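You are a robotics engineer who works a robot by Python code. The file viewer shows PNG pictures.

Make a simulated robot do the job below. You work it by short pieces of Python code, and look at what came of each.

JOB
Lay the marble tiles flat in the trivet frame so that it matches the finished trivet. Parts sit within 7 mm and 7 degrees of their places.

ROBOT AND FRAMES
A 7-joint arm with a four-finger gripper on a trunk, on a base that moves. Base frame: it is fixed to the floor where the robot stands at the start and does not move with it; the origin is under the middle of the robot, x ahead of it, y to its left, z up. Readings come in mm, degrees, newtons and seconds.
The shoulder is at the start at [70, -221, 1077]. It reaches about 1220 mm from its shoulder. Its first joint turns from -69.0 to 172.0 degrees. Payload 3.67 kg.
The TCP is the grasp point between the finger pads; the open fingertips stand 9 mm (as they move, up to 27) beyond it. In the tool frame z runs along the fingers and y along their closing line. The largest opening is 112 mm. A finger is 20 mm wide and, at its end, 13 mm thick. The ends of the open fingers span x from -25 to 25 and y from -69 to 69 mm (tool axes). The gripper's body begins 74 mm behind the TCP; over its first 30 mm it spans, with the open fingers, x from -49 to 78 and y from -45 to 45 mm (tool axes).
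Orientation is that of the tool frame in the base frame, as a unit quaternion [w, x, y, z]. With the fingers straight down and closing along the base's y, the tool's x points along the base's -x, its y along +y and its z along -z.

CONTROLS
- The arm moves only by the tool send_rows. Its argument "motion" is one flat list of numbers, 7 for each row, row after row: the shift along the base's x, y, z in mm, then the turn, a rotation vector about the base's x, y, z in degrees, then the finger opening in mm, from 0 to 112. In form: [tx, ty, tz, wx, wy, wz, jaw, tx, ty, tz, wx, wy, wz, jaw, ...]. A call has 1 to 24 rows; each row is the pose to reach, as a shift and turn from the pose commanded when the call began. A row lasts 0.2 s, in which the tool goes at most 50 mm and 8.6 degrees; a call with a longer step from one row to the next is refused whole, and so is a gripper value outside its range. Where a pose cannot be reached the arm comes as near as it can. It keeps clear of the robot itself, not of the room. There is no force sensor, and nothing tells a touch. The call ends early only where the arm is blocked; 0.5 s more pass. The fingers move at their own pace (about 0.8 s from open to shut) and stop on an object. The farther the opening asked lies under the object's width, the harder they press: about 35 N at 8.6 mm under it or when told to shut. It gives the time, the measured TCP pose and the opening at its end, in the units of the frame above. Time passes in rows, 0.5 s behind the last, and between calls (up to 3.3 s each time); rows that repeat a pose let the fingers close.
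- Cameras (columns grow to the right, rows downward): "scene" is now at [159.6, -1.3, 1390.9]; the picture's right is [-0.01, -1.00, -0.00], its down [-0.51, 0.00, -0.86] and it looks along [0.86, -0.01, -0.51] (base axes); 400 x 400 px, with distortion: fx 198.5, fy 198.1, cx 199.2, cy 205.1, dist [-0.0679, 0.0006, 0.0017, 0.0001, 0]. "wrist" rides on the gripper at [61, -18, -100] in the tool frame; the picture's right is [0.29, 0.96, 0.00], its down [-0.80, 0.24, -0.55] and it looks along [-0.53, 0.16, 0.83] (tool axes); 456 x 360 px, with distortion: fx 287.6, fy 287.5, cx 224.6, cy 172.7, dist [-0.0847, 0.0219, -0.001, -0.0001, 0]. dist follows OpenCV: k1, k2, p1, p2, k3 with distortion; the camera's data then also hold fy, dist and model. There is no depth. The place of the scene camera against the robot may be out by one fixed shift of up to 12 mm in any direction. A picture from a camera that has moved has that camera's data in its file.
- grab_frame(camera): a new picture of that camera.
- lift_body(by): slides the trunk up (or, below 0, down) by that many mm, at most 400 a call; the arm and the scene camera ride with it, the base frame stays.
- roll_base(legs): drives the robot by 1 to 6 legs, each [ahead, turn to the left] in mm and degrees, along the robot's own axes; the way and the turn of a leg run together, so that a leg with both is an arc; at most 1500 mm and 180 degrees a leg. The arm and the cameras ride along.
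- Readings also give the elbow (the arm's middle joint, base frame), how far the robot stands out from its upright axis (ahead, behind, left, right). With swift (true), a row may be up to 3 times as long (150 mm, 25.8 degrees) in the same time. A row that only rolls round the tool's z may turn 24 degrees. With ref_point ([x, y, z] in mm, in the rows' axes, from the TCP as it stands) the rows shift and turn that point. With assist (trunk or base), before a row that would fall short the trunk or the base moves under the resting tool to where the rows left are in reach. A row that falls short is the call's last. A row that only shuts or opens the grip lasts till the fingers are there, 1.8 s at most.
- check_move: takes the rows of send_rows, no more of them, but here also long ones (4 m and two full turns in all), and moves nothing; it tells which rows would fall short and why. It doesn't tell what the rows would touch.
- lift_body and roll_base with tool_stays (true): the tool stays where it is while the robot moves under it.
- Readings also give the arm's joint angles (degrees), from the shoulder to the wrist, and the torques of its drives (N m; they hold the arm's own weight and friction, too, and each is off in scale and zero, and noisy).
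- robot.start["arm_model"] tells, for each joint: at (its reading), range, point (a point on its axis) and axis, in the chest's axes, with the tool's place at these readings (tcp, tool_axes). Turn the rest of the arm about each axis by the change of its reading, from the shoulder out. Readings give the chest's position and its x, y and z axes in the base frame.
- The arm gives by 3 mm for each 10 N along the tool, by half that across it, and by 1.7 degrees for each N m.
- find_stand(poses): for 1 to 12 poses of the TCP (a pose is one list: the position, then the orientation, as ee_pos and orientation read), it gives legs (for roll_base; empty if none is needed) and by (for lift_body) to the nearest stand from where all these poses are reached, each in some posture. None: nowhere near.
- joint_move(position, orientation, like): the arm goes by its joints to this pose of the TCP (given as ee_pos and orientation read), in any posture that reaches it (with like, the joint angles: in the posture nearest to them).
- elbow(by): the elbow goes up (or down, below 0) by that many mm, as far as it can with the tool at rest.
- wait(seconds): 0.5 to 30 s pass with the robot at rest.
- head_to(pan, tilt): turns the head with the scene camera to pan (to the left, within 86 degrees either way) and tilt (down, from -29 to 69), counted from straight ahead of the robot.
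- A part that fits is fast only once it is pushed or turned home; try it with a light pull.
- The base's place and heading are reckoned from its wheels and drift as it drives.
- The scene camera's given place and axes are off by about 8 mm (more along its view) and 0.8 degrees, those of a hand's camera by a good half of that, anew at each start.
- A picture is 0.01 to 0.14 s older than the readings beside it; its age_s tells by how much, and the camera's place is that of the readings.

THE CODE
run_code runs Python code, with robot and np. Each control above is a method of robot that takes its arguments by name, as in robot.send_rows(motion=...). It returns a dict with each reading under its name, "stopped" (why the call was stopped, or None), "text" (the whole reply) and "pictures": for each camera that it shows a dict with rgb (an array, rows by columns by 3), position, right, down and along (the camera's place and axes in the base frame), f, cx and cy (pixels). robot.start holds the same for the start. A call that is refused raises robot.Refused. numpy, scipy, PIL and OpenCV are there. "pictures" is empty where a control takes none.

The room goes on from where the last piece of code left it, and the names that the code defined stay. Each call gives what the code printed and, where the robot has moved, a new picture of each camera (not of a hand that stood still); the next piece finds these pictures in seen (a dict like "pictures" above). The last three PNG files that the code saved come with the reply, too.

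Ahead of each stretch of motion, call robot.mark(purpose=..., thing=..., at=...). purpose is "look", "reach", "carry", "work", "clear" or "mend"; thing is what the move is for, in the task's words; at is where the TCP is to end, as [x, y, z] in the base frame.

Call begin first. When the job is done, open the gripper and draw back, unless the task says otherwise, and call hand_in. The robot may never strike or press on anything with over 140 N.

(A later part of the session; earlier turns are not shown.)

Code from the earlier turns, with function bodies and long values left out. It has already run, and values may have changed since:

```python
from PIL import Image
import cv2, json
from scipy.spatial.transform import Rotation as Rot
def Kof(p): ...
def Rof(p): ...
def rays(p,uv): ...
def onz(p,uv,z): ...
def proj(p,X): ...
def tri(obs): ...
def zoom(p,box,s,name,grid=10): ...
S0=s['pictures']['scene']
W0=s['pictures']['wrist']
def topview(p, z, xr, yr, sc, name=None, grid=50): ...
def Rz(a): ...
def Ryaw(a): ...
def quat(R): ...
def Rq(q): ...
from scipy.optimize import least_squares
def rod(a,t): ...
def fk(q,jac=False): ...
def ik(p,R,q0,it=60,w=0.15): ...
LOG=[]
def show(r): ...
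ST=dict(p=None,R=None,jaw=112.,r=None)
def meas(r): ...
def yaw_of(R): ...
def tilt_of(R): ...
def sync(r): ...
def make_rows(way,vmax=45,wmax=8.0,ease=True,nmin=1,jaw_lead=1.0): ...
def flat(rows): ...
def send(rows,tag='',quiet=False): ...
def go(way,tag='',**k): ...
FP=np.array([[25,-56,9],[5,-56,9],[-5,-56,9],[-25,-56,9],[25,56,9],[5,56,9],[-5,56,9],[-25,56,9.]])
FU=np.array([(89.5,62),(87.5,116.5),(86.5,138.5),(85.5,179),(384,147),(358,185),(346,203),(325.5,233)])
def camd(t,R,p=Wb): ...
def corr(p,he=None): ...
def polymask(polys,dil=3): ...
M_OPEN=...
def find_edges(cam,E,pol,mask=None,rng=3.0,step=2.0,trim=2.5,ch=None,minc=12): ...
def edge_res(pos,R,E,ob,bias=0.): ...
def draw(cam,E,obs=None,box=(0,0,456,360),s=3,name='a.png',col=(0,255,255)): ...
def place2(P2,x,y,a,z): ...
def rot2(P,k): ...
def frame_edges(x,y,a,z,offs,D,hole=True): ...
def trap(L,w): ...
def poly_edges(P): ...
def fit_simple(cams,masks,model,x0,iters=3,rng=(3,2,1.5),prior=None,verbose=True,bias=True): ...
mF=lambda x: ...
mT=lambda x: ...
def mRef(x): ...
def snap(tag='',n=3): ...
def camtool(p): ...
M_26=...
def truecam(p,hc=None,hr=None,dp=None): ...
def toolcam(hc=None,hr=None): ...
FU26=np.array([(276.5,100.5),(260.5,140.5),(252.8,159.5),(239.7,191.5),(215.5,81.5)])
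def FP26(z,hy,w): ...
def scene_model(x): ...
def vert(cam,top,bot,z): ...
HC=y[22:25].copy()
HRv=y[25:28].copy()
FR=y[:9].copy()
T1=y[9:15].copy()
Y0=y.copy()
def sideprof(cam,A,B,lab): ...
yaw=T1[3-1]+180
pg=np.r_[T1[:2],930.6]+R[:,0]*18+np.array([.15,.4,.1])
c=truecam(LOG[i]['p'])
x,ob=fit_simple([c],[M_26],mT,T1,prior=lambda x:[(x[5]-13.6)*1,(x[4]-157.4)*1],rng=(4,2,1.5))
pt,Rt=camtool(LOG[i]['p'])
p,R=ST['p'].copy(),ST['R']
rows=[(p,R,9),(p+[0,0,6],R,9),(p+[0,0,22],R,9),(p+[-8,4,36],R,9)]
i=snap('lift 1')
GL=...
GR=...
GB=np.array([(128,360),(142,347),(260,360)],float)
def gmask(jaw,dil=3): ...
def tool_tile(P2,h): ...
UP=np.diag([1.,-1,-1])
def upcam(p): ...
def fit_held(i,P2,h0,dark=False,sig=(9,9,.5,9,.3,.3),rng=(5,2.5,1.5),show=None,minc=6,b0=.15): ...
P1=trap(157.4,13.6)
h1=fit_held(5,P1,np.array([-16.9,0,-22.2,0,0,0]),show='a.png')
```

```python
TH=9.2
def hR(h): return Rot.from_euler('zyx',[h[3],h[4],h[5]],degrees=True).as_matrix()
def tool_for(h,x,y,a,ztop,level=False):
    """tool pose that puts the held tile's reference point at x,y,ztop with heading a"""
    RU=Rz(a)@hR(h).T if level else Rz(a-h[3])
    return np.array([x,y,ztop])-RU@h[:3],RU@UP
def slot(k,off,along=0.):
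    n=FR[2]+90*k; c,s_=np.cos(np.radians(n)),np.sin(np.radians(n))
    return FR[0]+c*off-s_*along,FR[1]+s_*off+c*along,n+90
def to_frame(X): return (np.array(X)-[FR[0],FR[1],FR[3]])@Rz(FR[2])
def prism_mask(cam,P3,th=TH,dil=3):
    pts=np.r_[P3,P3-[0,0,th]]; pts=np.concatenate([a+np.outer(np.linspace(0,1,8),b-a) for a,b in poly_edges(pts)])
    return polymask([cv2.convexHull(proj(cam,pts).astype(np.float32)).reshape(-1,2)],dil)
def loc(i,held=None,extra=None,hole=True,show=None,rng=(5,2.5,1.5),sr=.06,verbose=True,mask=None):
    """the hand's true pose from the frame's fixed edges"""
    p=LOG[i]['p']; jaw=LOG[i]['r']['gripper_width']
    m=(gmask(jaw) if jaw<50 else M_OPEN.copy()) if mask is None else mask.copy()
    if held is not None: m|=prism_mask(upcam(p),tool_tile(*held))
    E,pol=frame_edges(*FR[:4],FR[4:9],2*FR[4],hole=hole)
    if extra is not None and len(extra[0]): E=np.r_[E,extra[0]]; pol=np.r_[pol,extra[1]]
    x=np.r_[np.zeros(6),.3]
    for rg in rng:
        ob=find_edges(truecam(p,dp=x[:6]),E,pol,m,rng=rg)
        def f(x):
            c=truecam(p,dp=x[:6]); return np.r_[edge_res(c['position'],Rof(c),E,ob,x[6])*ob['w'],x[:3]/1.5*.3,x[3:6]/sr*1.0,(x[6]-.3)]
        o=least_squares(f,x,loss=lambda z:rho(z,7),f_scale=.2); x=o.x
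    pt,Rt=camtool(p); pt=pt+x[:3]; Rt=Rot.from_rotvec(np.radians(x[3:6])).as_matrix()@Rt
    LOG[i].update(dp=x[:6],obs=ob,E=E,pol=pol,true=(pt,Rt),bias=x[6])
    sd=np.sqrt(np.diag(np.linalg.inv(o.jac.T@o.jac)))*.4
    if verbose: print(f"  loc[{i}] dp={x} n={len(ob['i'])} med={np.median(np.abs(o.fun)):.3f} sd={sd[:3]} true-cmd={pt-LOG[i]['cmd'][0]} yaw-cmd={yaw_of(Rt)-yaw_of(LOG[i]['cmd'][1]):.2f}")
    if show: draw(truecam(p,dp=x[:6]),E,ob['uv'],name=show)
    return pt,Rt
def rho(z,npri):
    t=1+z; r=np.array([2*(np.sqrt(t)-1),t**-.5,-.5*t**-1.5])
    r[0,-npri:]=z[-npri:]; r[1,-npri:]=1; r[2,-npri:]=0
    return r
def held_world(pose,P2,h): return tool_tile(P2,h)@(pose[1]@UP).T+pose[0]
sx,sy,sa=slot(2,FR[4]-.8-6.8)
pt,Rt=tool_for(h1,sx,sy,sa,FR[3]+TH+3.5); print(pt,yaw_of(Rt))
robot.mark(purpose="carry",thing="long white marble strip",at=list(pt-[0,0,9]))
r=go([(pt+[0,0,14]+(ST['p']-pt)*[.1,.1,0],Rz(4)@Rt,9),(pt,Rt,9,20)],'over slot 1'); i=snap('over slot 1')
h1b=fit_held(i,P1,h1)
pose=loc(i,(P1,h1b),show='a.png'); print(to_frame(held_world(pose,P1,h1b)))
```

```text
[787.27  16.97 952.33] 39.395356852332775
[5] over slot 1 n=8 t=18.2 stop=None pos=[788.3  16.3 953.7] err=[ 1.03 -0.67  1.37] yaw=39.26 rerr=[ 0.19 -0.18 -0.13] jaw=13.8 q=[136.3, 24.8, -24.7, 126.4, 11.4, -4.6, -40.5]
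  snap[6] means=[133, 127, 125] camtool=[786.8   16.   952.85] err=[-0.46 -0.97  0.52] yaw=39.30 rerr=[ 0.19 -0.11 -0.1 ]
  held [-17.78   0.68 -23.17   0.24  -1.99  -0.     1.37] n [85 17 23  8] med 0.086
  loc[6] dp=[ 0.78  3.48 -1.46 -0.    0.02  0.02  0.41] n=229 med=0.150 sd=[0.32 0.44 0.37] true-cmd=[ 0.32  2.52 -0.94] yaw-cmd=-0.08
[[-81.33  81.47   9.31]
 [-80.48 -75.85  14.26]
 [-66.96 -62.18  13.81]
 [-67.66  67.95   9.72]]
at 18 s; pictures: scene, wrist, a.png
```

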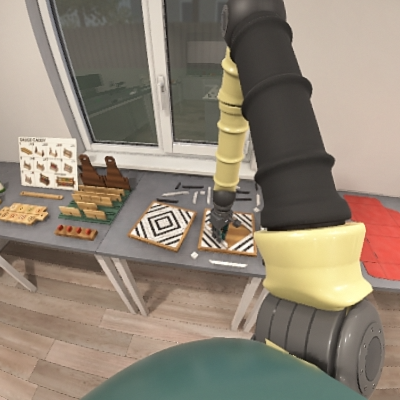

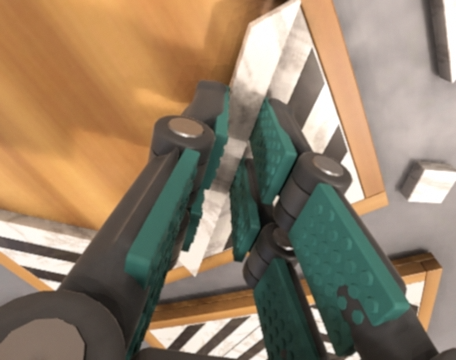

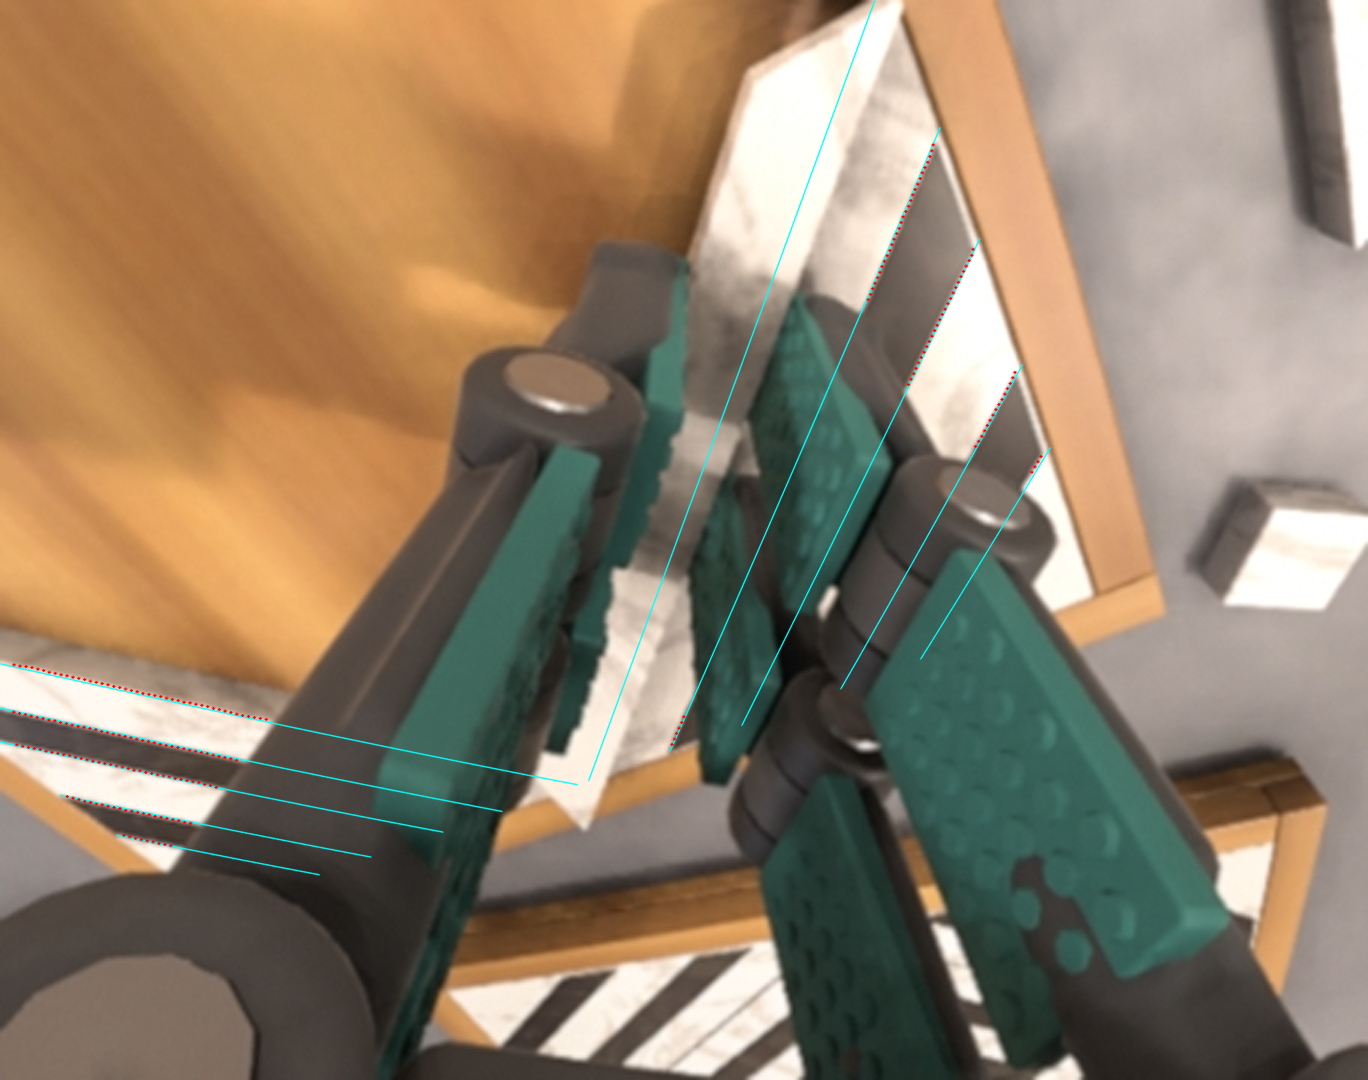

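```python
from scipy.sparse import lil_matrix
def rim_edges(x,y,a,z,offs,Di,Do,zr,campos=None):
    E=[];pol=[];ch=[]
    for k in range(4):
        # inner border, beside the white stripes only: side from (Di,0) to (0,Di)
        for u0,u1 in [(offs[0]+1,offs[1]),(offs[2],offs[3]),(offs[4],Di)]:
            E.append(rot2([[u1,Di-u1],[u0,Di-u0]],k)); E.append(rot2([[Di-u0,u0],[Di-u1,u1]],k)); pol+=[1,1]; ch+=[[0,.3,.7]]*2
    E=list(place2(E,x,y,a,z))
    for k in range(4):
        e=place2(rot2([[Do,0],[0,Do]],k),x,y,a,z+zr); E.append(e); pol.append(1); ch.append([1,0,-.3])
    return np.array(E),np.array(pol),ch
def full_frame(F,hole=True):
    E,pol=frame_edges(*F[:4],F[4:9],F[9],hole=hole); E2,p2,c2=rim_edges(*F[:4],F[4:9],F[9],F[10],F[11])
    return np.r_[E,E2],np.r_[pol,p2],[[.25,.5,.25]]*len(E)+c2,np.r_[np.ones(len(E)),np.full(len(E2),.5)]
def viewmask(i):
    jaw=LOG[i]['r']['gripper_width']
    m=gmask(jaw) if jaw<50 else M_OPEN.copy()
    if LOG[i].get('held') is not None: m=m|prism_mask(upcam(LOG[i]['p']),tool_tile(*LOG[i]['held']))
    return m
for i in (5,6): LOG[i]['held']=(P1,h1)
def ba(views,g0,model,gprior,rngs=(4,2,1.5),sp=.7,sr=.04,dp0=None):
    """g: shared parameters, the last six are the camera mount"""
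    ng=len(g0); x=np.r_[g0,np.concatenate([np.r_[LOG[i].get('dp',np.zeros(6)),.3] for i in views])]
    masks=[viewmask(i) for i in views]
    for rg in rngs:
        obs=[]
        for k,i in enumerate(views):
            E,pol,ch,w=model(x[:ng],i); v=x[ng+7*k:ng+7*k+7]
            ob=find_edges(truecam(LOG[i]['p'],x[ng-6:ng-3],x[ng-3:ng],v[:6]),E,pol,masks[k],rng=rg,ch=ch); ob['w']=ob['w']*w[ob['i']]; obs.append(ob)
        def fv(g,v,k):
            i=views[k]; c=truecam(LOG[i]['p'],g[-6:-3],g[-3:],v[:6])
            return edge_res(c['position'],Rof(c),model(g,i)[0],obs[k],v[6])*obs[k]['w']
        pw=np.array([1/sp]*3+[1/sr]*3+[1/.3])*.6; pm=np.array([0]*6+[.3])
        for it in range(4):
            H=np.zeros((len(x),len(x)));b=np.zeros(len(x)); meds=[]
            for k in range(len(views)):
                sl=slice(ng+7*k,ng+7*k+7); g,v=x[:ng],x[sl]; r0=fv(g,v,k); J=np.zeros((len(r0),ng+7))
                for j in range(ng+7):
                    z=np.r_[g,v]; z[j]+=1e-3; J[:,j]=(fv(z[:ng],z[ng:],k)-r0)/1e-3
                w=1/(1+(r0/.35)**2); idx=np.r_[np.arange(ng),np.arange(sl.start,sl.stop)]
                H[np.ix_(idx,idx)]+=J.T@(J*w[:,None]); b[idx]+=J.T@(w*r0); meds.append(np.median(np.abs(r0)) if len(r0) else 0)
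                H[sl,sl]+=np.diag(pw**2); b[sl]+=pw**2*(v-pm)
            r0=gprior(x[:ng]); J=np.array([(gprior(x[:ng]+1e-3*e)-r0)/1e-3 for e in np.eye(ng)]).T
            H[:ng,:ng]+=J.T@J+1e-6*np.eye(ng); b[:ng]+=J.T@r0
            x=x-np.linalg.solve(H,b)
    sd=np.sqrt(np.diag(np.linalg.inv(H)))*.6
    for k,i in enumerate(views):
        LOG[i]['dp']=x[ng+7*k:ng+7*k+6].copy(); LOG[i]['obs']=obs[k]
        print(i,x[ng+7*k:ng+7*k+7],'sd',sd[ng+7*k:ng+7*k+3],len(obs[k]['i']),round(meds[k],3))
    return x[:ng],sd[:ng]
def model1(g,i):
    E,pol,ch,w=full_frame(g[:12])
    E3,p3=mRef(np.r_[g[18:21],g[3],g[21:25],g[5:9]])
    E=np.r_[E,E3];pol=np.r_[pol,p3];ch=ch+[[.25,.5,.25]]*len(E3);w=np.r_[w,np.full(len(E3),.7)]
    if i<=4:
        E=np.r_[E,poly_edges(place2(trap(g[16],g[17]),*g[12:16]))];pol=np.r_[pol,np.ones(4)];ch=ch+[[.25,.5,.25]]*4;w=np.r_[w,np.ones(4)]
    return E,pol,ch,w
def prior1(g):
    tc=toolcam(g[-6:-3],g[-3:])
    return np.r_[(proj(tc,FP)-FU).ravel()*.5,(proj(tc,FP26(26.4,13.2,25))-FU26).ravel()*.5]
g0=np.r_[FR[:9],161.4,178,0,T1,Y0[15:22],HC,HRv]
LOG[2]['dp']=Y0[39:45]
g,sd=ba([0,2,3,4,5,6],g0,model1,prior1)
print('frame',g[:12],sd[:12],'\ntile',g[12:18],sd[12:18],'\nref',g[18:25],'\nmount',g[25:],sd[25:])
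draw(truecam(LOG[6]['p'],g[-6:-3],g[-3:],LOG[6]['dp']),model1(g,6)[0],LOG[6]['obs']['uv'])
draw(truecam(LOG[4]['p'],g[-6:-3],g[-3:],LOG[4]['dp']),model1(g,4)[0],LOG[4]['obs']['uv'],name='b.png');
```

```text
0 [-0.04 -1.01 -0.42 -0.06 -0.02 -0.08  0.31] sd [0.43 0.41 0.42] 1465 0.068
2 [-0.11  0.27 -0.14  0.02 -0.01  0.01  0.28] sd [0.34 0.32 0.34] 1995 0.061
3 [ 0.   -0.41 -0.29  0.    0.04 -0.03  0.26] sd [0.36 0.36 0.32] 814 0.07
4 [ 0.46 -0.24  0.9  -0.    0.   -0.01  0.17] sd [0.36 0.35 0.35] 650 0.079
5 [ 0.18  0.18  0.41 -0.01 -0.05  0.    0.19] sd [0.36 0.35 0.34] 604 0.077
6 [-0.5   1.22 -0.47  0.05  0.03  0.12  0.31] sd [0.44 0.43 0.34] 548 0.098
frame [846.3  -29.74 -50.68 916.5   80.67  95.05 107.03 122.66 134.55 160.23 177.09  -0.44] [0.36 0.4  0.12 0.53 0.16 0.18 0.2  0.23 0.25 0.31 0.34 0.09] 
tile [1018.25  -61.27  -94.26  908.13  157.37   13.6 ] [0.37 0.41 0.12 0.58 0.47 0.07] 
ref [872.21 277.63 -61.81  65.84  52.42  37.6   24.17] 
mount [ 58.15 -19.57 -88.21  -0.38   0.02   0.13] [0.2  0.21 0.31 0.03 0.07 0.1 ]
at 18 s; pictures: a.png, b.png
```

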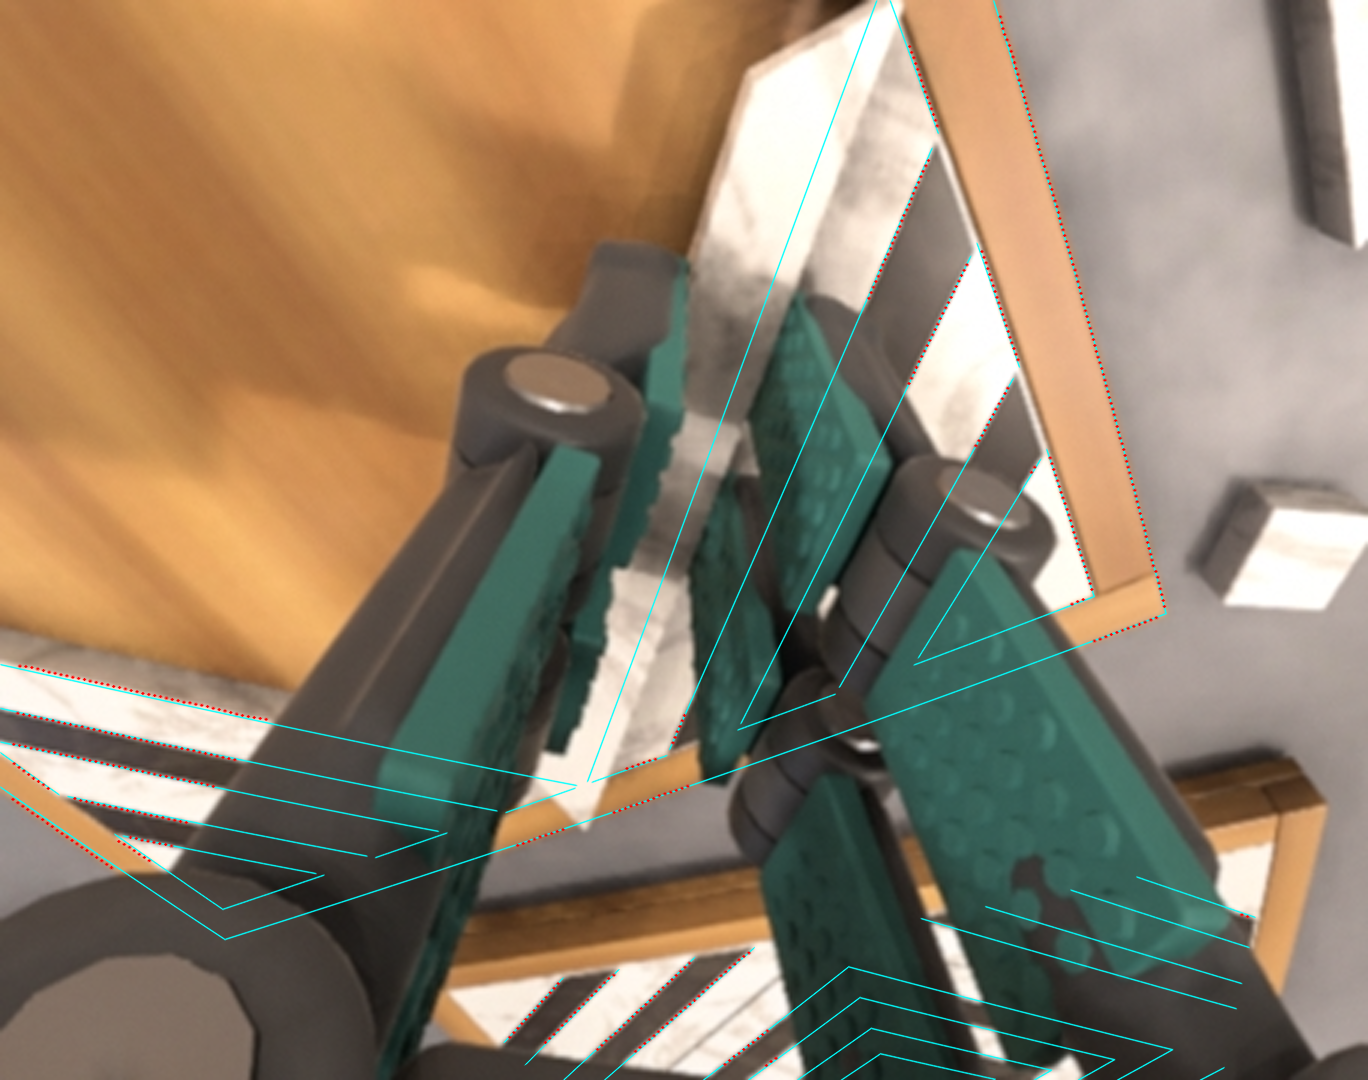

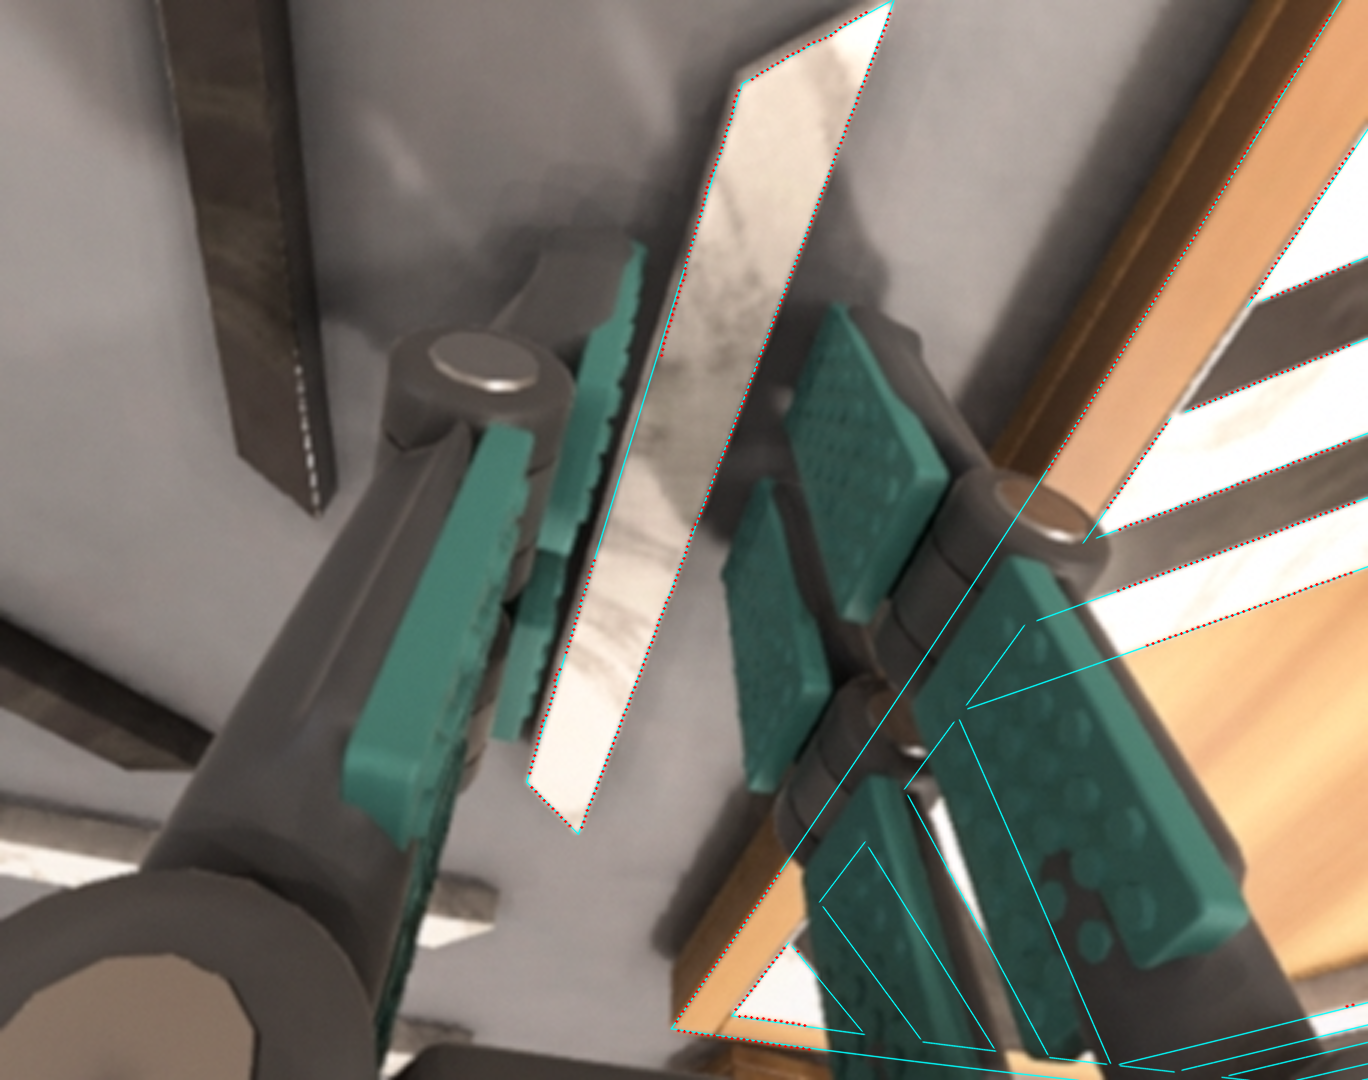

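```python
def peredge(g,i,model,b=.3):
    c=truecam(LOG[i]['p'],g[-6:-3],g[-3:],LOG[i]['dp']); ob=LOG[i]['obs']; r=edge_res(c['position'],Rof(c),model(g,i)[0],ob,b)
    print(i,{int(k):(round(float(np.median(r[ob['i']==k])),2),int((ob['i']==k).sum())) for k in np.unique(ob['i']) if k<48})
def report(g):
    global HC,HRv,FR
    HC,HRv,FR=g[-6:-3].copy(),g[-3:].copy(),g[:12].copy()
    P=trap(g[16],g[17]); h=fit_held(5,P,h1)
    pt,Rt=camtool(LOG[6]['p']); dp=LOG[6]['dp']; pose=(pt+dp[:3],Rot.from_rotvec(np.radians(dp[3:])).as_matrix()@Rt)
    print(to_frame(held_world(pose,P,h)).ravel()); return h,pose
peredge(g,6,model1); peredge(g,2,model1); report(g)
for sr in (.15,):
    g2,sd=ba([0,2,3,4,5,6],g,model1,prior1,rngs=(2,1.5),sr=sr)
    print('frame',g2[:12],'\ntile',g2[12:18],'\nref',g2[18:25],'\nmount',g2[25:]); peredge(g2,6,model1); report(g2)
```

```text
6 {5: (0.84, 43), 6: (-0.05, 38), 7: (-0.02, 35), 8: (-0.23, 20), 9: (-0.32, 8), 11: (-0.06, 32), 12: (-0.24, 23), 13: (0.3, 12), 14: (0.08, 2), 23: (-0.12, 8), 25: (-0.52, 7), 27: (0.62, 6), 31: (0.69, 3), 32: (-0.39, 15), 34: (-0.07, 20), 36: (0.18, 24), 44: (-0.86, 21), 45: (0.22, 35), 46: (0.19, 103)}
2 {0: (-0.03, 79), 1: (-0.03, 66), 2: (0.05, 54), 3: (0.01, 37), 4: (0.08, 25), 5: (0.08, 61), 6: (-0.09, 48), 7: (-0.07, 38), 8: (-0.08, 25), 9: (-0.04, 16), 10: (-0.02, 66), 11: (0.16, 30), 12: (-0.33, 26), 13: (0.15, 27), 14: (-0.36, 14), 15: (-0.13, 72), 16: (0.07, 59), 17: (-0.01, 48), 18: (-0.02, 33), 19: (-0.09, 22), 20: (0.26, 7), 21: (0.22, 6), 22: (0.15, 9), 23: (0.16, 6), 24: (0.12, 20), 25: (0.09, 10), 26: (0.41, 5), 27: (0.42, 5), 28: (0.18, 7), 29: (0.19, 7), 30: (0.22, 12), 31: (0.21, 6), 32: (0.43, 6), 33: (0.29, 7), 34: (0.33, 5), 35: (0.21, 10), 36: (0.41, 2), 37: (0.16, 19), 43: (0.03, 3), 44: (-0.1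, 105), 45: (0.31, 81), 46: (-0.03, 72)}
  held [-16.86  -0.13 -23.2   -0.03  -0.1    0.02  -0.03] n [89 23 30 10] med 0.056
[-81.44  78.97  12.92 -81.27 -78.41  12.6  -67.69 -64.8   12.6  -67.83  65.38  12.86]
0 [-0.31 -0.83 -0.38 -0.08 -0.08 -0.11  0.33] sd [0.47 0.42 0.44] 1461 0.064
2 [-0.16  0.25 -0.23  0.04 -0.03  0.01  0.29] sd [0.35 0.32 0.35] 1996 0.06
3 [ 0.   -0.43 -0.54  0.05  0.06 -0.06  0.28] sd [0.37 0.36 0.34] 813 0.07
4 [ 0.44 -0.25  0.74  0.05  0.01 -0.05  0.2 ] sd [0.37 0.36 0.36] 649 0.075
5 [ 0.24  0.12  0.6   0.01 -0.12 -0.02  0.22] sd [0.36 0.36 0.37] 602 0.073
6 [-0.22  1.15 -0.2   0.01  0.24  0.29  0.32] sd [0.45 0.44 0.35] 547 0.06
frame [846.29 -29.73 -50.66 916.38  80.69  95.03 107.05 122.65 134.57 160.18 177.09  -0.41] 
tile [1018.24  -61.34  -94.27  908.13  157.13   13.55] 
ref [872.17 277.71 -61.82  65.88  52.39  37.63  24.14] 
mount [ 58.11 -19.58 -88.23  -0.36   0.03   0.13]
6 {5: (0.69, 43), 6: (-0.15, 38), 7: (0.0, 35), 8: (-0.12, 21), 9: (-0.12, 8), 11: (0.06, 33), 12: (-0.19, 23), 13: (0.12, 12), 14: (-0.14, 2), 23: (0.22, 7), 25: (-0.07, 7), 27: (0.4, 7), 31: (0.25, 3), 32: (-0.11, 16), 34: (-0.04, 20), 36: (0.01, 24), 44: (-0.28, 20), 45: (0.06, 34), 46: (0.11, 103)}
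  held [-16.78  -0.12 -23.17  -0.03  -0.1    0.02   0.03] n [89 23 30 10] med 0.055
[-81.46  78.88  13.04 -80.89 -78.25  13.22 -67.39 -64.65  13.15 -67.86  65.38  13.  ]
at 18 s; pictures: none, as the robot has not moved
```

```python
G=g2.copy(); P1=trap(G[16],G[17]); h1=fit_held(5,P1,h1)
for i in (5,6): LOG[i]['held']=(P1,h1)
def loc(i,extra=None,hole=True,show=None,rng=(5,2.5,1.5),sr=.15,verbose=True,ref=True,dp0=None):
    """the hand's true pose from the frame's fixed edges"""
    p=LOG[i]['p']; m=viewmask(i)
    E,pol,ch,w=full_frame(FR,hole=hole)
    if hole: w[0:20:5]=.4
    if ref:
        E3,p3=mRef(np.r_[G[18:21],G[3],G[21:25],G[5:9]]); E=np.r_[E,E3];pol=np.r_[pol,p3];ch=ch+[[.25,.5,.25]]*len(E3);w=np.r_[w,np.full(len(E3),.5)]
    if extra is not None and len(extra[0]):
        E=np.r_[E,extra[0]]; pol=np.r_[pol,extra[1]]; ch=ch+[[.25,.5,.25]]*len(extra[0]); w=np.r_[w,np.full(len(extra[0]),.5)]
    x=np.r_[np.zeros(6) if dp0 is None else dp0,.3]
    for rg in rng:
        ob=find_edges(truecam(p,dp=x[:6]),E,pol,m,rng=rg,ch=ch); ob['w']=ob['w']*w[ob['i']]
        def f(x):
            c=truecam(p,dp=x[:6]); return np.r_[edge_res(c['position'],Rof(c),E,ob,x[6])*ob['w'],x[:3]/.8*.6,x[3:6]/sr*.6,(x[6]-.3)*3]
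        o=least_squares(f,x,loss=lambda z:rho(z,7),f_scale=.2); x=o.x
    pt,Rt=camtool(p); pt=pt+x[:3]; Rt=Rot.from_rotvec(np.radians(x[3:6])).as_matrix()@Rt
    LOG[i].update(dp=x[:6],obs=ob,E=E,pol=pol,true=(pt,Rt),bias=x[6])
    sd=np.sqrt(np.diag(np.linalg.inv(o.jac.T@o.jac)))*.5
    if verbose: print(f"  loc[{i}] dp={x} n={len(ob['i'])} med={np.median(np.abs(o.fun)):.3f} sd={sd[[0,1,2,5]]} true-cmd={pt-LOG[i]['cmd'][0]} rot-cmd={np.degrees(Rot.from_matrix(Rt@LOG[i]['cmd'][1].T).as_rotvec())}")
    if show: draw(truecam(p,dp=x[:6]),E,ob['uv'],name=show)
    return pt,Rt
pose=loc(6); print(to_frame(held_world(pose,P1,h1)).ravel())
U=Rz(FR[2])
p,R=ST['p'].copy(),ST['R']
d=U@np.array([2.2,-.3,0])
r=send([(p+d+[0,0,-2],R,9),(p+d+[0,0,-6],R,9),(p+d+[0,0,-8.2],R,9)],'in 1'); i=snap('in 1'); LOG[i]['held']=(P1,h1)
pose=loc(i,show='a.png'); print(to_frame(held_world(pose,P1,h1)).ravel())
```

```text
held [-16.78  -0.12 -23.17  -0.03  -0.1    0.02   0.03] n [89 23 30 10] med 0.055
  loc[6] dp=[-0.27  1.15 -0.31  0.04  0.21  0.27  0.3 ] n=547 med=0.057 sd=[0.09 0.11 0.17 0.04] true-cmd=[-0.73  0.19  0.21] rot-cmd=[0.23 0.09 0.17]
[-81.46  78.87  13.   -80.95 -78.26  13.06 -67.44 -64.67  13.   -67.87  65.36  12.96]
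[6] in 1 n=3 t=19.1 stop=None pos=[787.4  14.5 944.7] err=[-1.03 -0.58  0.57] yaw=39.15 rerr=[ 0.29 -0.14 -0.24] jaw=13.8 q=[135.5, 25.6, -24.4, 126.1, 11.3, -3.7, -40.5]
  snap[7] means=[131, 124, 130] camtool=[786.72  15.28 944.94] err=[-1.71  0.2   0.81] yaw=39.13 rerr=[ 0.12 -0.21 -0.26]
  loc[7] dp=[ 0.86 -0.26 -0.12  0.05 -0.01  0.04  0.24] n=529 med=0.055 sd=[0.08 0.11 0.16 0.04] true-cmd=[-0.85 -0.06  0.69] rot-cmd=[ 0.18 -0.22 -0.22]
[-78.39  78.45   5.61 -78.95 -78.68   5.09 -65.35 -65.18   5.14 -64.89  64.85   5.57]
at 19 s; pictures: scene, wrist, a.png
```

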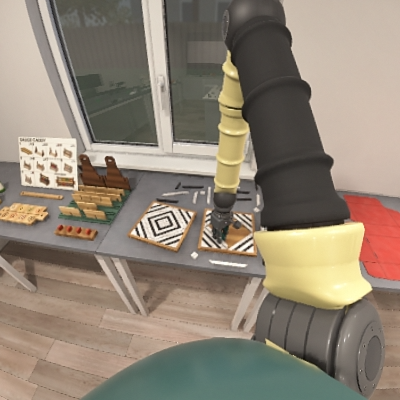

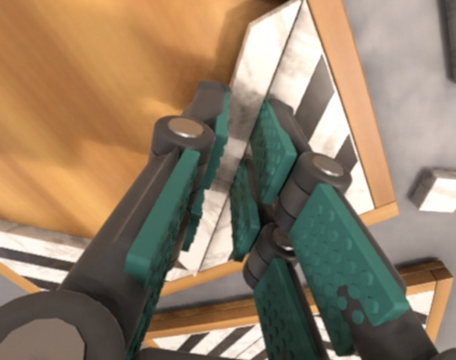

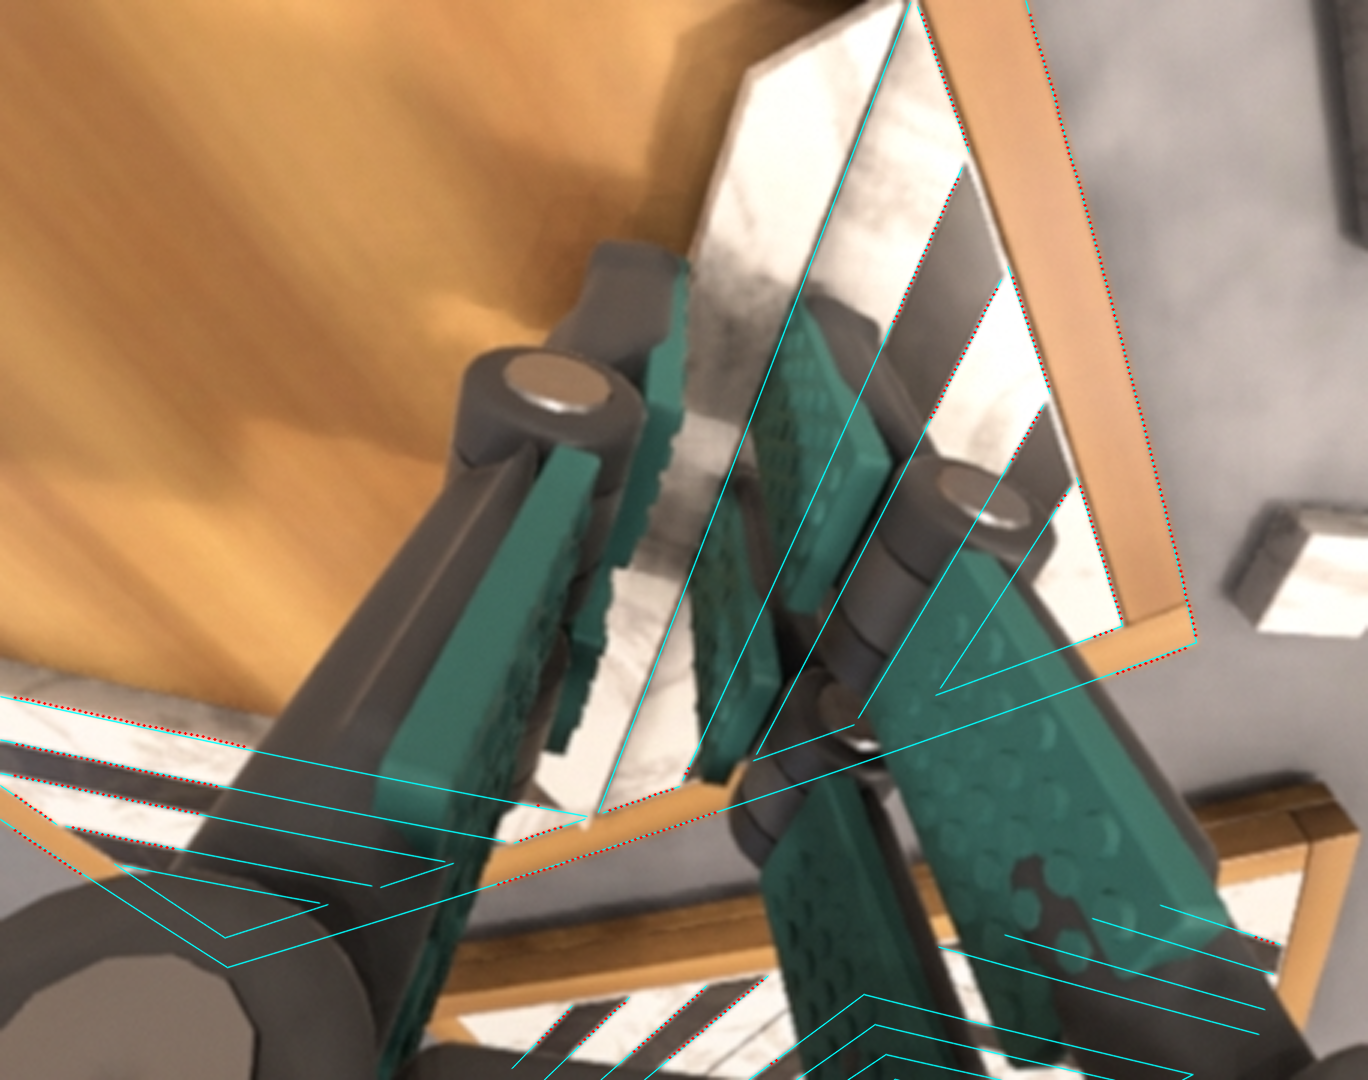

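```python
def camof(i): return truecam(LOG[i]['p'],dp=LOG[i].get('dp'))
def mosaic(idx,z,xr,yr,sc,name,extra=[]):
    best=None
    xs=np.arange(xr[1],xr[0],-1/sc); ys=np.arange(yr[1],yr[0],-1/sc); X,Y=np.meshgrid(xs,ys,indexing='ij')
    out=np.zeros(X.shape+(3,),np.uint8); bd=np.full(X.shape,1e9)
    for c,m,pen in [(camof(i),viewmask(i),1) for i in idx]+extra:
        im=topview(c,z,xr,yr,sc); c2=dict(c); ok=(~m).astype(np.uint8)*255; ok[:2]=0;ok[-2:]=0;ok[:,:2]=0;ok[:,-2:]=0
        c2['rgb']=ok; v=topview(c2,z,xr,yr,sc)>250
        h=c['position'][2]-z; d2=((X-c['position'][0])**2+(Y-c['position'][1])**2+h*h); d=d2/h*pen
        t=v&(d<bd); out[t]=im[t]; bd[t]=d[t]
    for x in range(int(-(-xr[0]//50)*50),int(xr[1]),50):
        r=int((xr[1]-x)*sc); cv2.line(out,(0,r),(10,r),(255,0,0),1); cv2.putText(out,str(x),(12,r+4),0,.4,(255,0,0),1)
    for y in range(int(-(-yr[0]//50)*50),int(yr[1]),50):
        c_=int((yr[1]-y)*sc); cv2.line(out,(c_,0),(c_,10),(255,0,0),1); cv2.putText(out,str(y),(c_-12,22),0,.4,(255,0,0),1)
    Image.fromarray(out).save(name); return out
_=mosaic([0,2,3,5,7],908.1,(620,1280),(-280,400),2,'a.png',extra=[(truecam(W0),M_OPEN,1),(S0,np.zeros((400,400),bool),2)])
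```

```text
at 19 s; pictures: a.png
```

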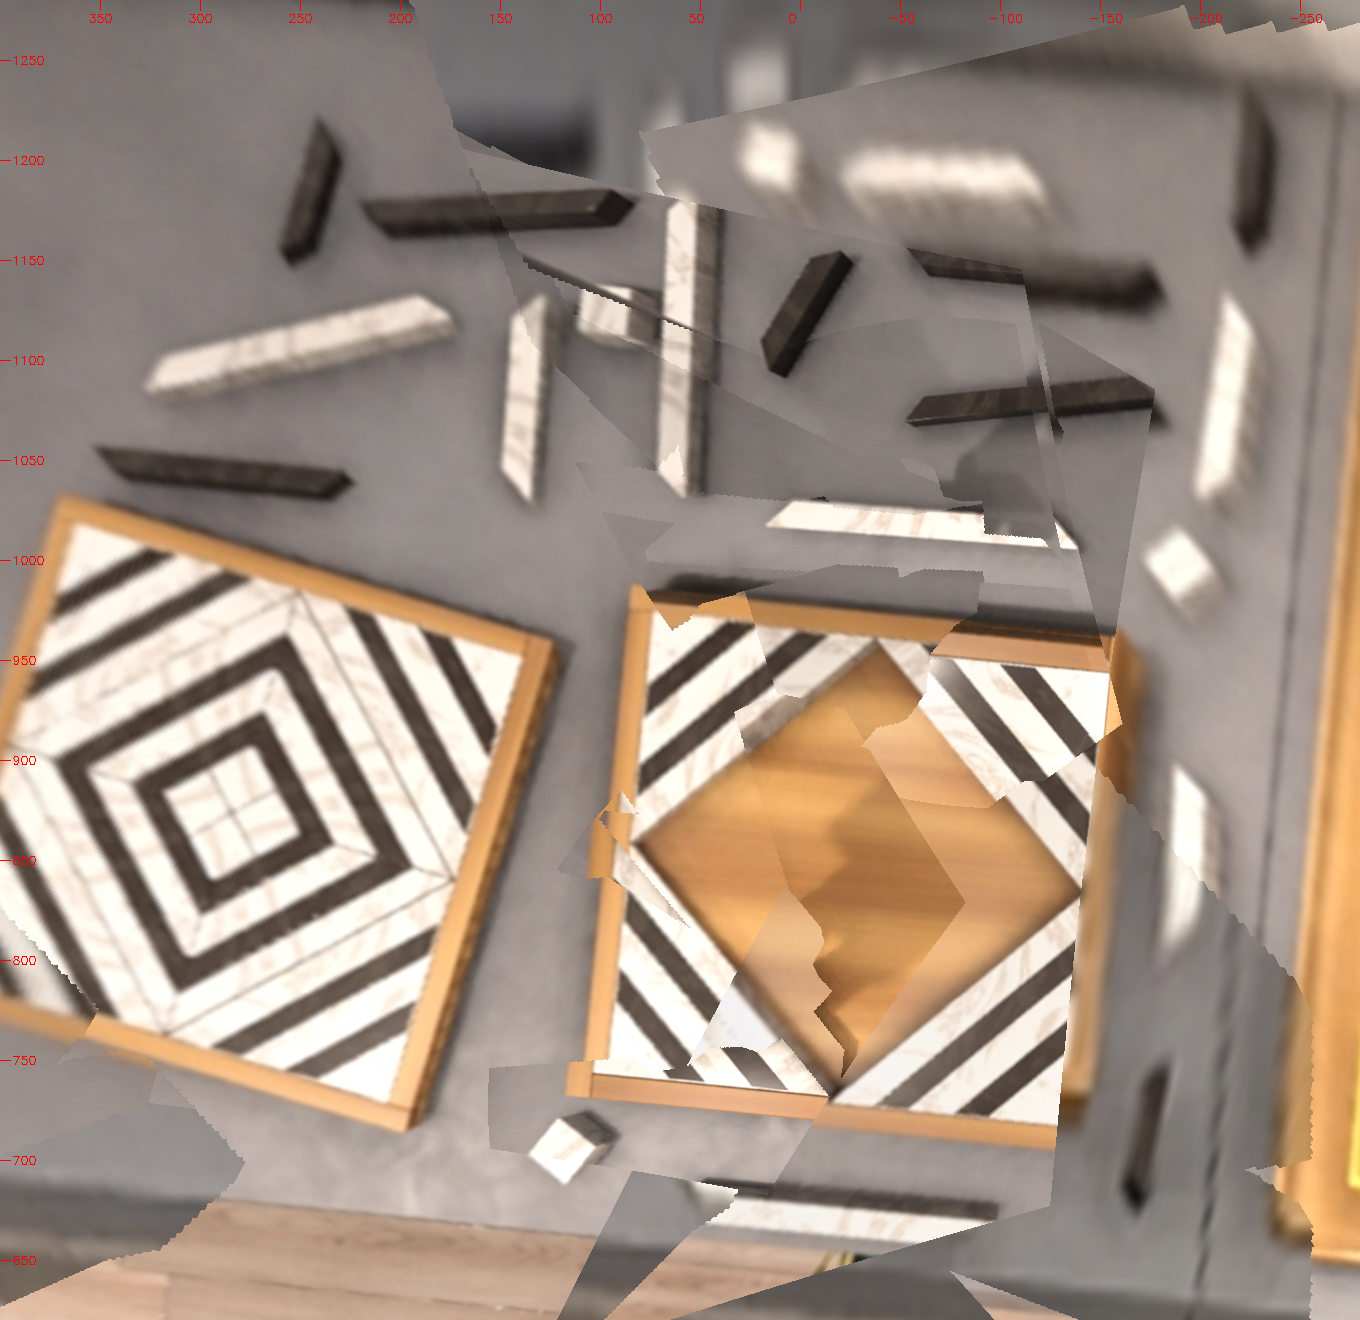

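```python
p,R=ST['p'].copy(),ST['R']
d=U@np.array([-2.1,0,-.7])
r=send([(p+d,R,9),(p+d,R,9)],'snug 1')
robot.mark(purpose="clear",thing="long white marble strip",at=list(p+d))
r=send([(p+d,R,22)],'open 1'); i=snap('open 1')
LOG[i]['held']=(P1,h1+[0,0,-4.5,0,0,0])
pose=loc(i); print(to_frame(held_world(pose,P1,h1)).ravel())
draw(camof(i),poly_edges(place2(P1,*slot(2,FR[4]-6.8),FR[3])))
zoom(LOG[i]['p'],(150,0,350,300),4,'b.png',20)
```

```text
[7] snug 1 n=2 t=19.8 stop=None pos=[787.8  15.6 946.1] err=[ 0.7  -1.1   2.67] yaw=39.26 rerr=[ 0.08 -0.22 -0.13] jaw=13.8 q=[135.3, 25.2, -24.2, 126.1, 11.4, -3.8, -40.4]
[7] open 1 n=1 t=20.4 stop=None pos=[787.6  15.9 944. ] err=[ 0.5  -0.8   0.57] yaw=39.26 rerr=[ 0.04 -0.11 -0.13] jaw=21.5 q=[135.3, 25.2, -24.3, 126.1, 11.3, -3.9, -40.4]
  snap[8] means=[131, 125, 130] camtool=[785.49  16.65 945.81] err=[-1.6  -0.04  2.38] yaw=39.39 rerr=[ 0.13  0.02 -0.01]
  loc[8] dp=[ 0.61 -0.37 -0.68 -0.07 -0.08 -0.04  0.25] n=509 med=0.055 sd=[0.09 0.11 0.17 0.05] true-cmd=[-1.   -0.42  1.7 ] rot-cmd=[ 0.07 -0.06 -0.05]
[-80.61  78.01   5.6  -80.69 -79.12   5.61 -67.13 -65.58   5.61 -67.07  64.45   5.6 ]
at 20 s; pictures: scene, wrist, a.png, b.png
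```

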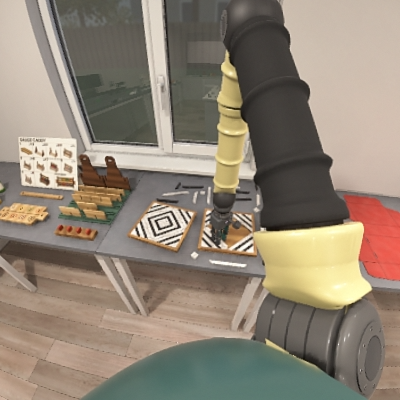

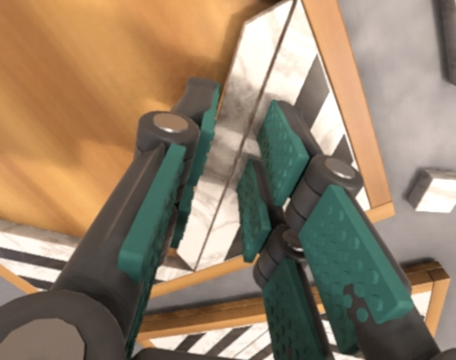

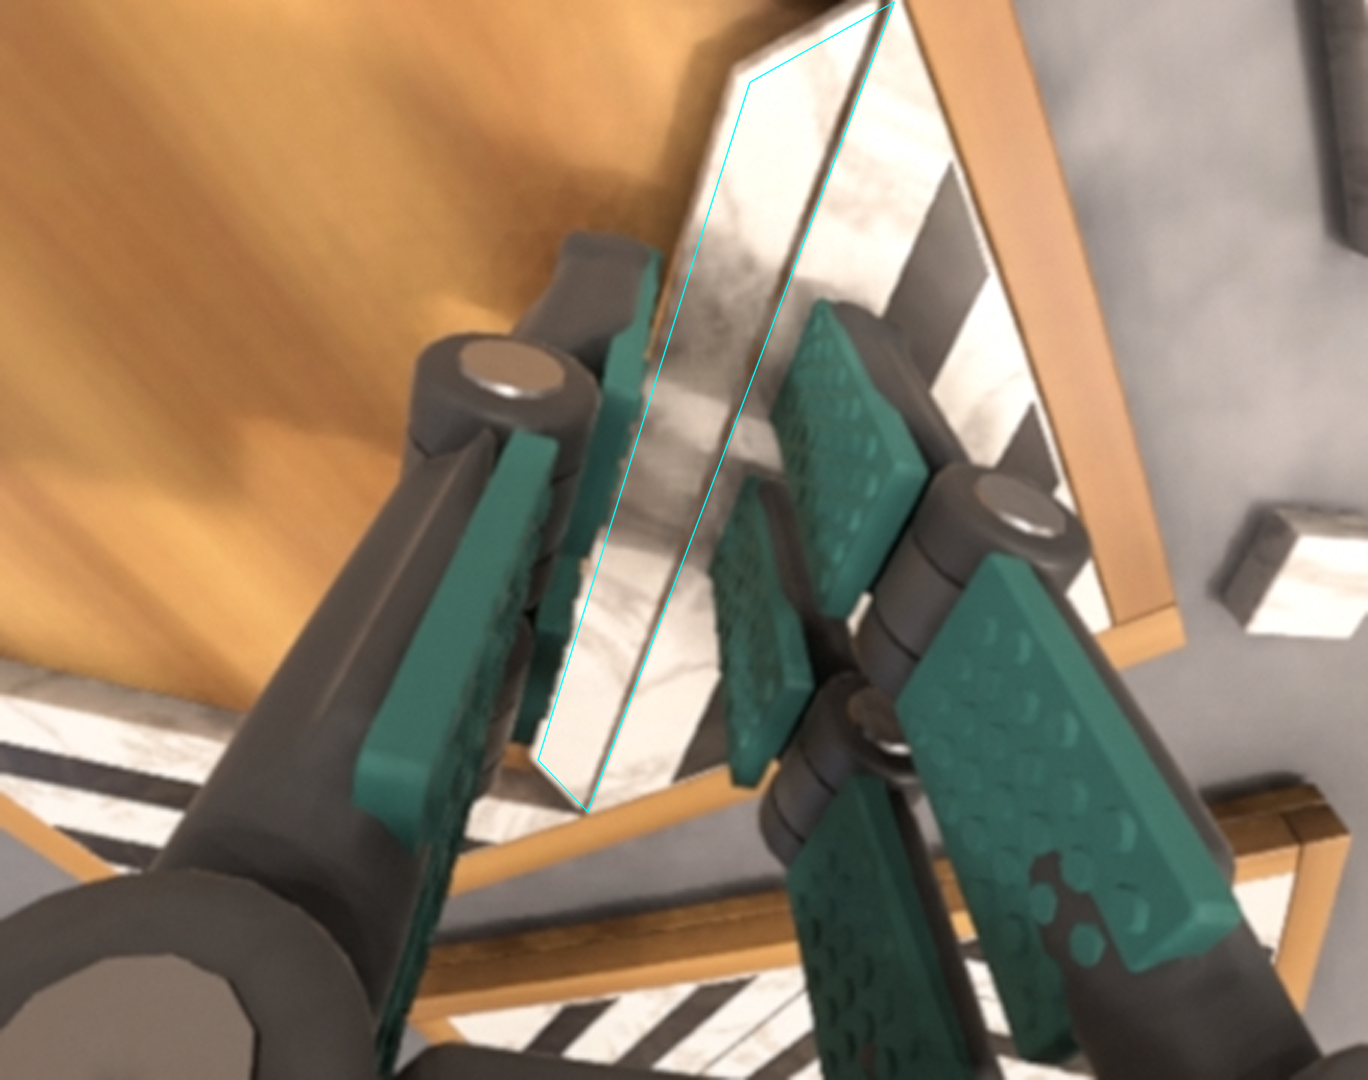

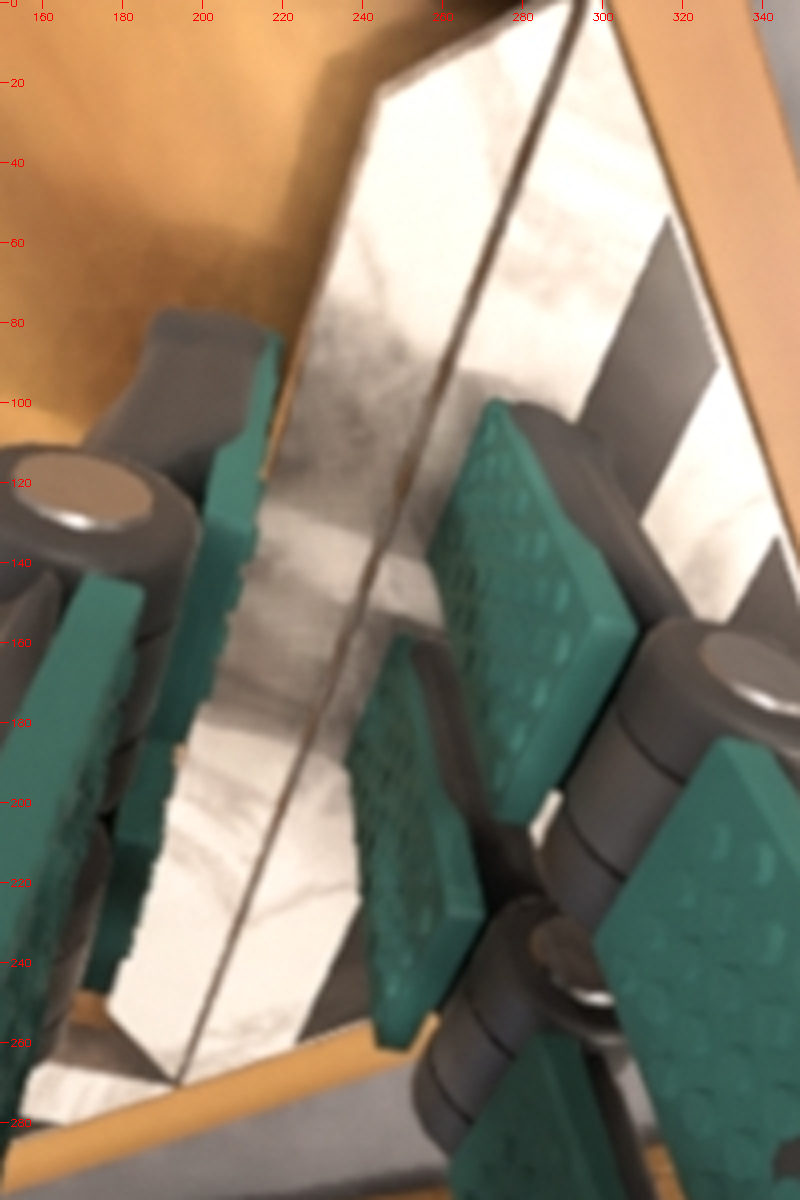

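```python
def fit_tile(idx,P2fun,x0,sig,pol=1,rng=(4,2,1.5),show=None,box=(0,0,456,360),sc=3,minc=7,b0=.15,masks=None,verbose=True):
    """x: x,y,heading,z,pitch,roll,L,w in the base frame"""
    cams=[camof(i) for i in idx]; ms=masks or [gmask(LOG[i]['r']['gripper_width'],2) if LOG[i]['r']['gripper_width']<50 else M_OPEN for i in idx]; Rs=[Rof(c) for c in cams]
    x0=np.array(x0,float); x=x0.copy()
    def mod(x): return poly_edges(tool_tile(P2fun(x[6],x[7]),np.array([x[0],x[1],x[3],0,x[4],x[5]])*[0,0,0,0,1,1])@Rz(x[2]).T+[x[0],x[1],x[3]])
    for rg in rng:
        obs=[find_edges(c,mod(x),np.full(4,pol),m,rng=rg,minc=minc) for c,m in zip(cams,ms)]
        def f(x): return np.concatenate([edge_res(c['position'],R,mod(x),o,b0)*o['w'] for c,R,o in zip(cams,Rs,obs)]+[(x-x0)/sig*.5])
        o=least_squares(f,x,loss=lambda z:rho(z,8),f_scale=.2); x=o.x
    if verbose: print('  tile',x,'n',[np.bincount(b['i'],minlength=4) for b in obs],'med',np.median(np.abs(o.fun)).round(3))
    if show: draw(cams[-1],mod(x),obs[-1]['uv'],box,sc,show)
    return x,mod(x)[:,0]
sx,sy,sa=slot(2,FR[4]-7.8,.5)
x,Q=fit_tile([8],trap,[sx,sy,sa,FR[3],0,0,157.2,13.55],[9,9,9,2,.01,.01,.3,.1],show='a.png',box=(150,0,350,300),sc=4); print(to_frame(Q))
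x,Q=fit_tile([8],trap,[sx,sy,sa,FR[3],0,0,157.2,13.55],[9,9,9,.01,.01,.01,3,1]); print(to_frame(Q))
zoom(LOG[7]['p'],(150,0,350,300),4,'b.png',20)
```

```text
tile [800.22  25.71 219.33 916.68  -0.    -0.   157.06  13.74] n [array([133,  20,  27,  10])] med 0.076
[[-78.93  78.04   0.3 ]
 [-78.97 -79.01   0.3 ]
 [-65.23 -65.27   0.3 ]
 [-65.2   64.3    0.3 ]]
  tile [800.34  25.81 219.32 916.38  -0.     0.   157.41  13.86] n [array([133,  20,  28,  10])] med 0.071
[[-78.99  78.38  -0.  ]
 [-79.05 -79.03   0.  ]
 [-65.19 -65.17   0.  ]
 [-65.13  64.51  -0.  ]]
at 20 s; pictures: a.png, b.png
```

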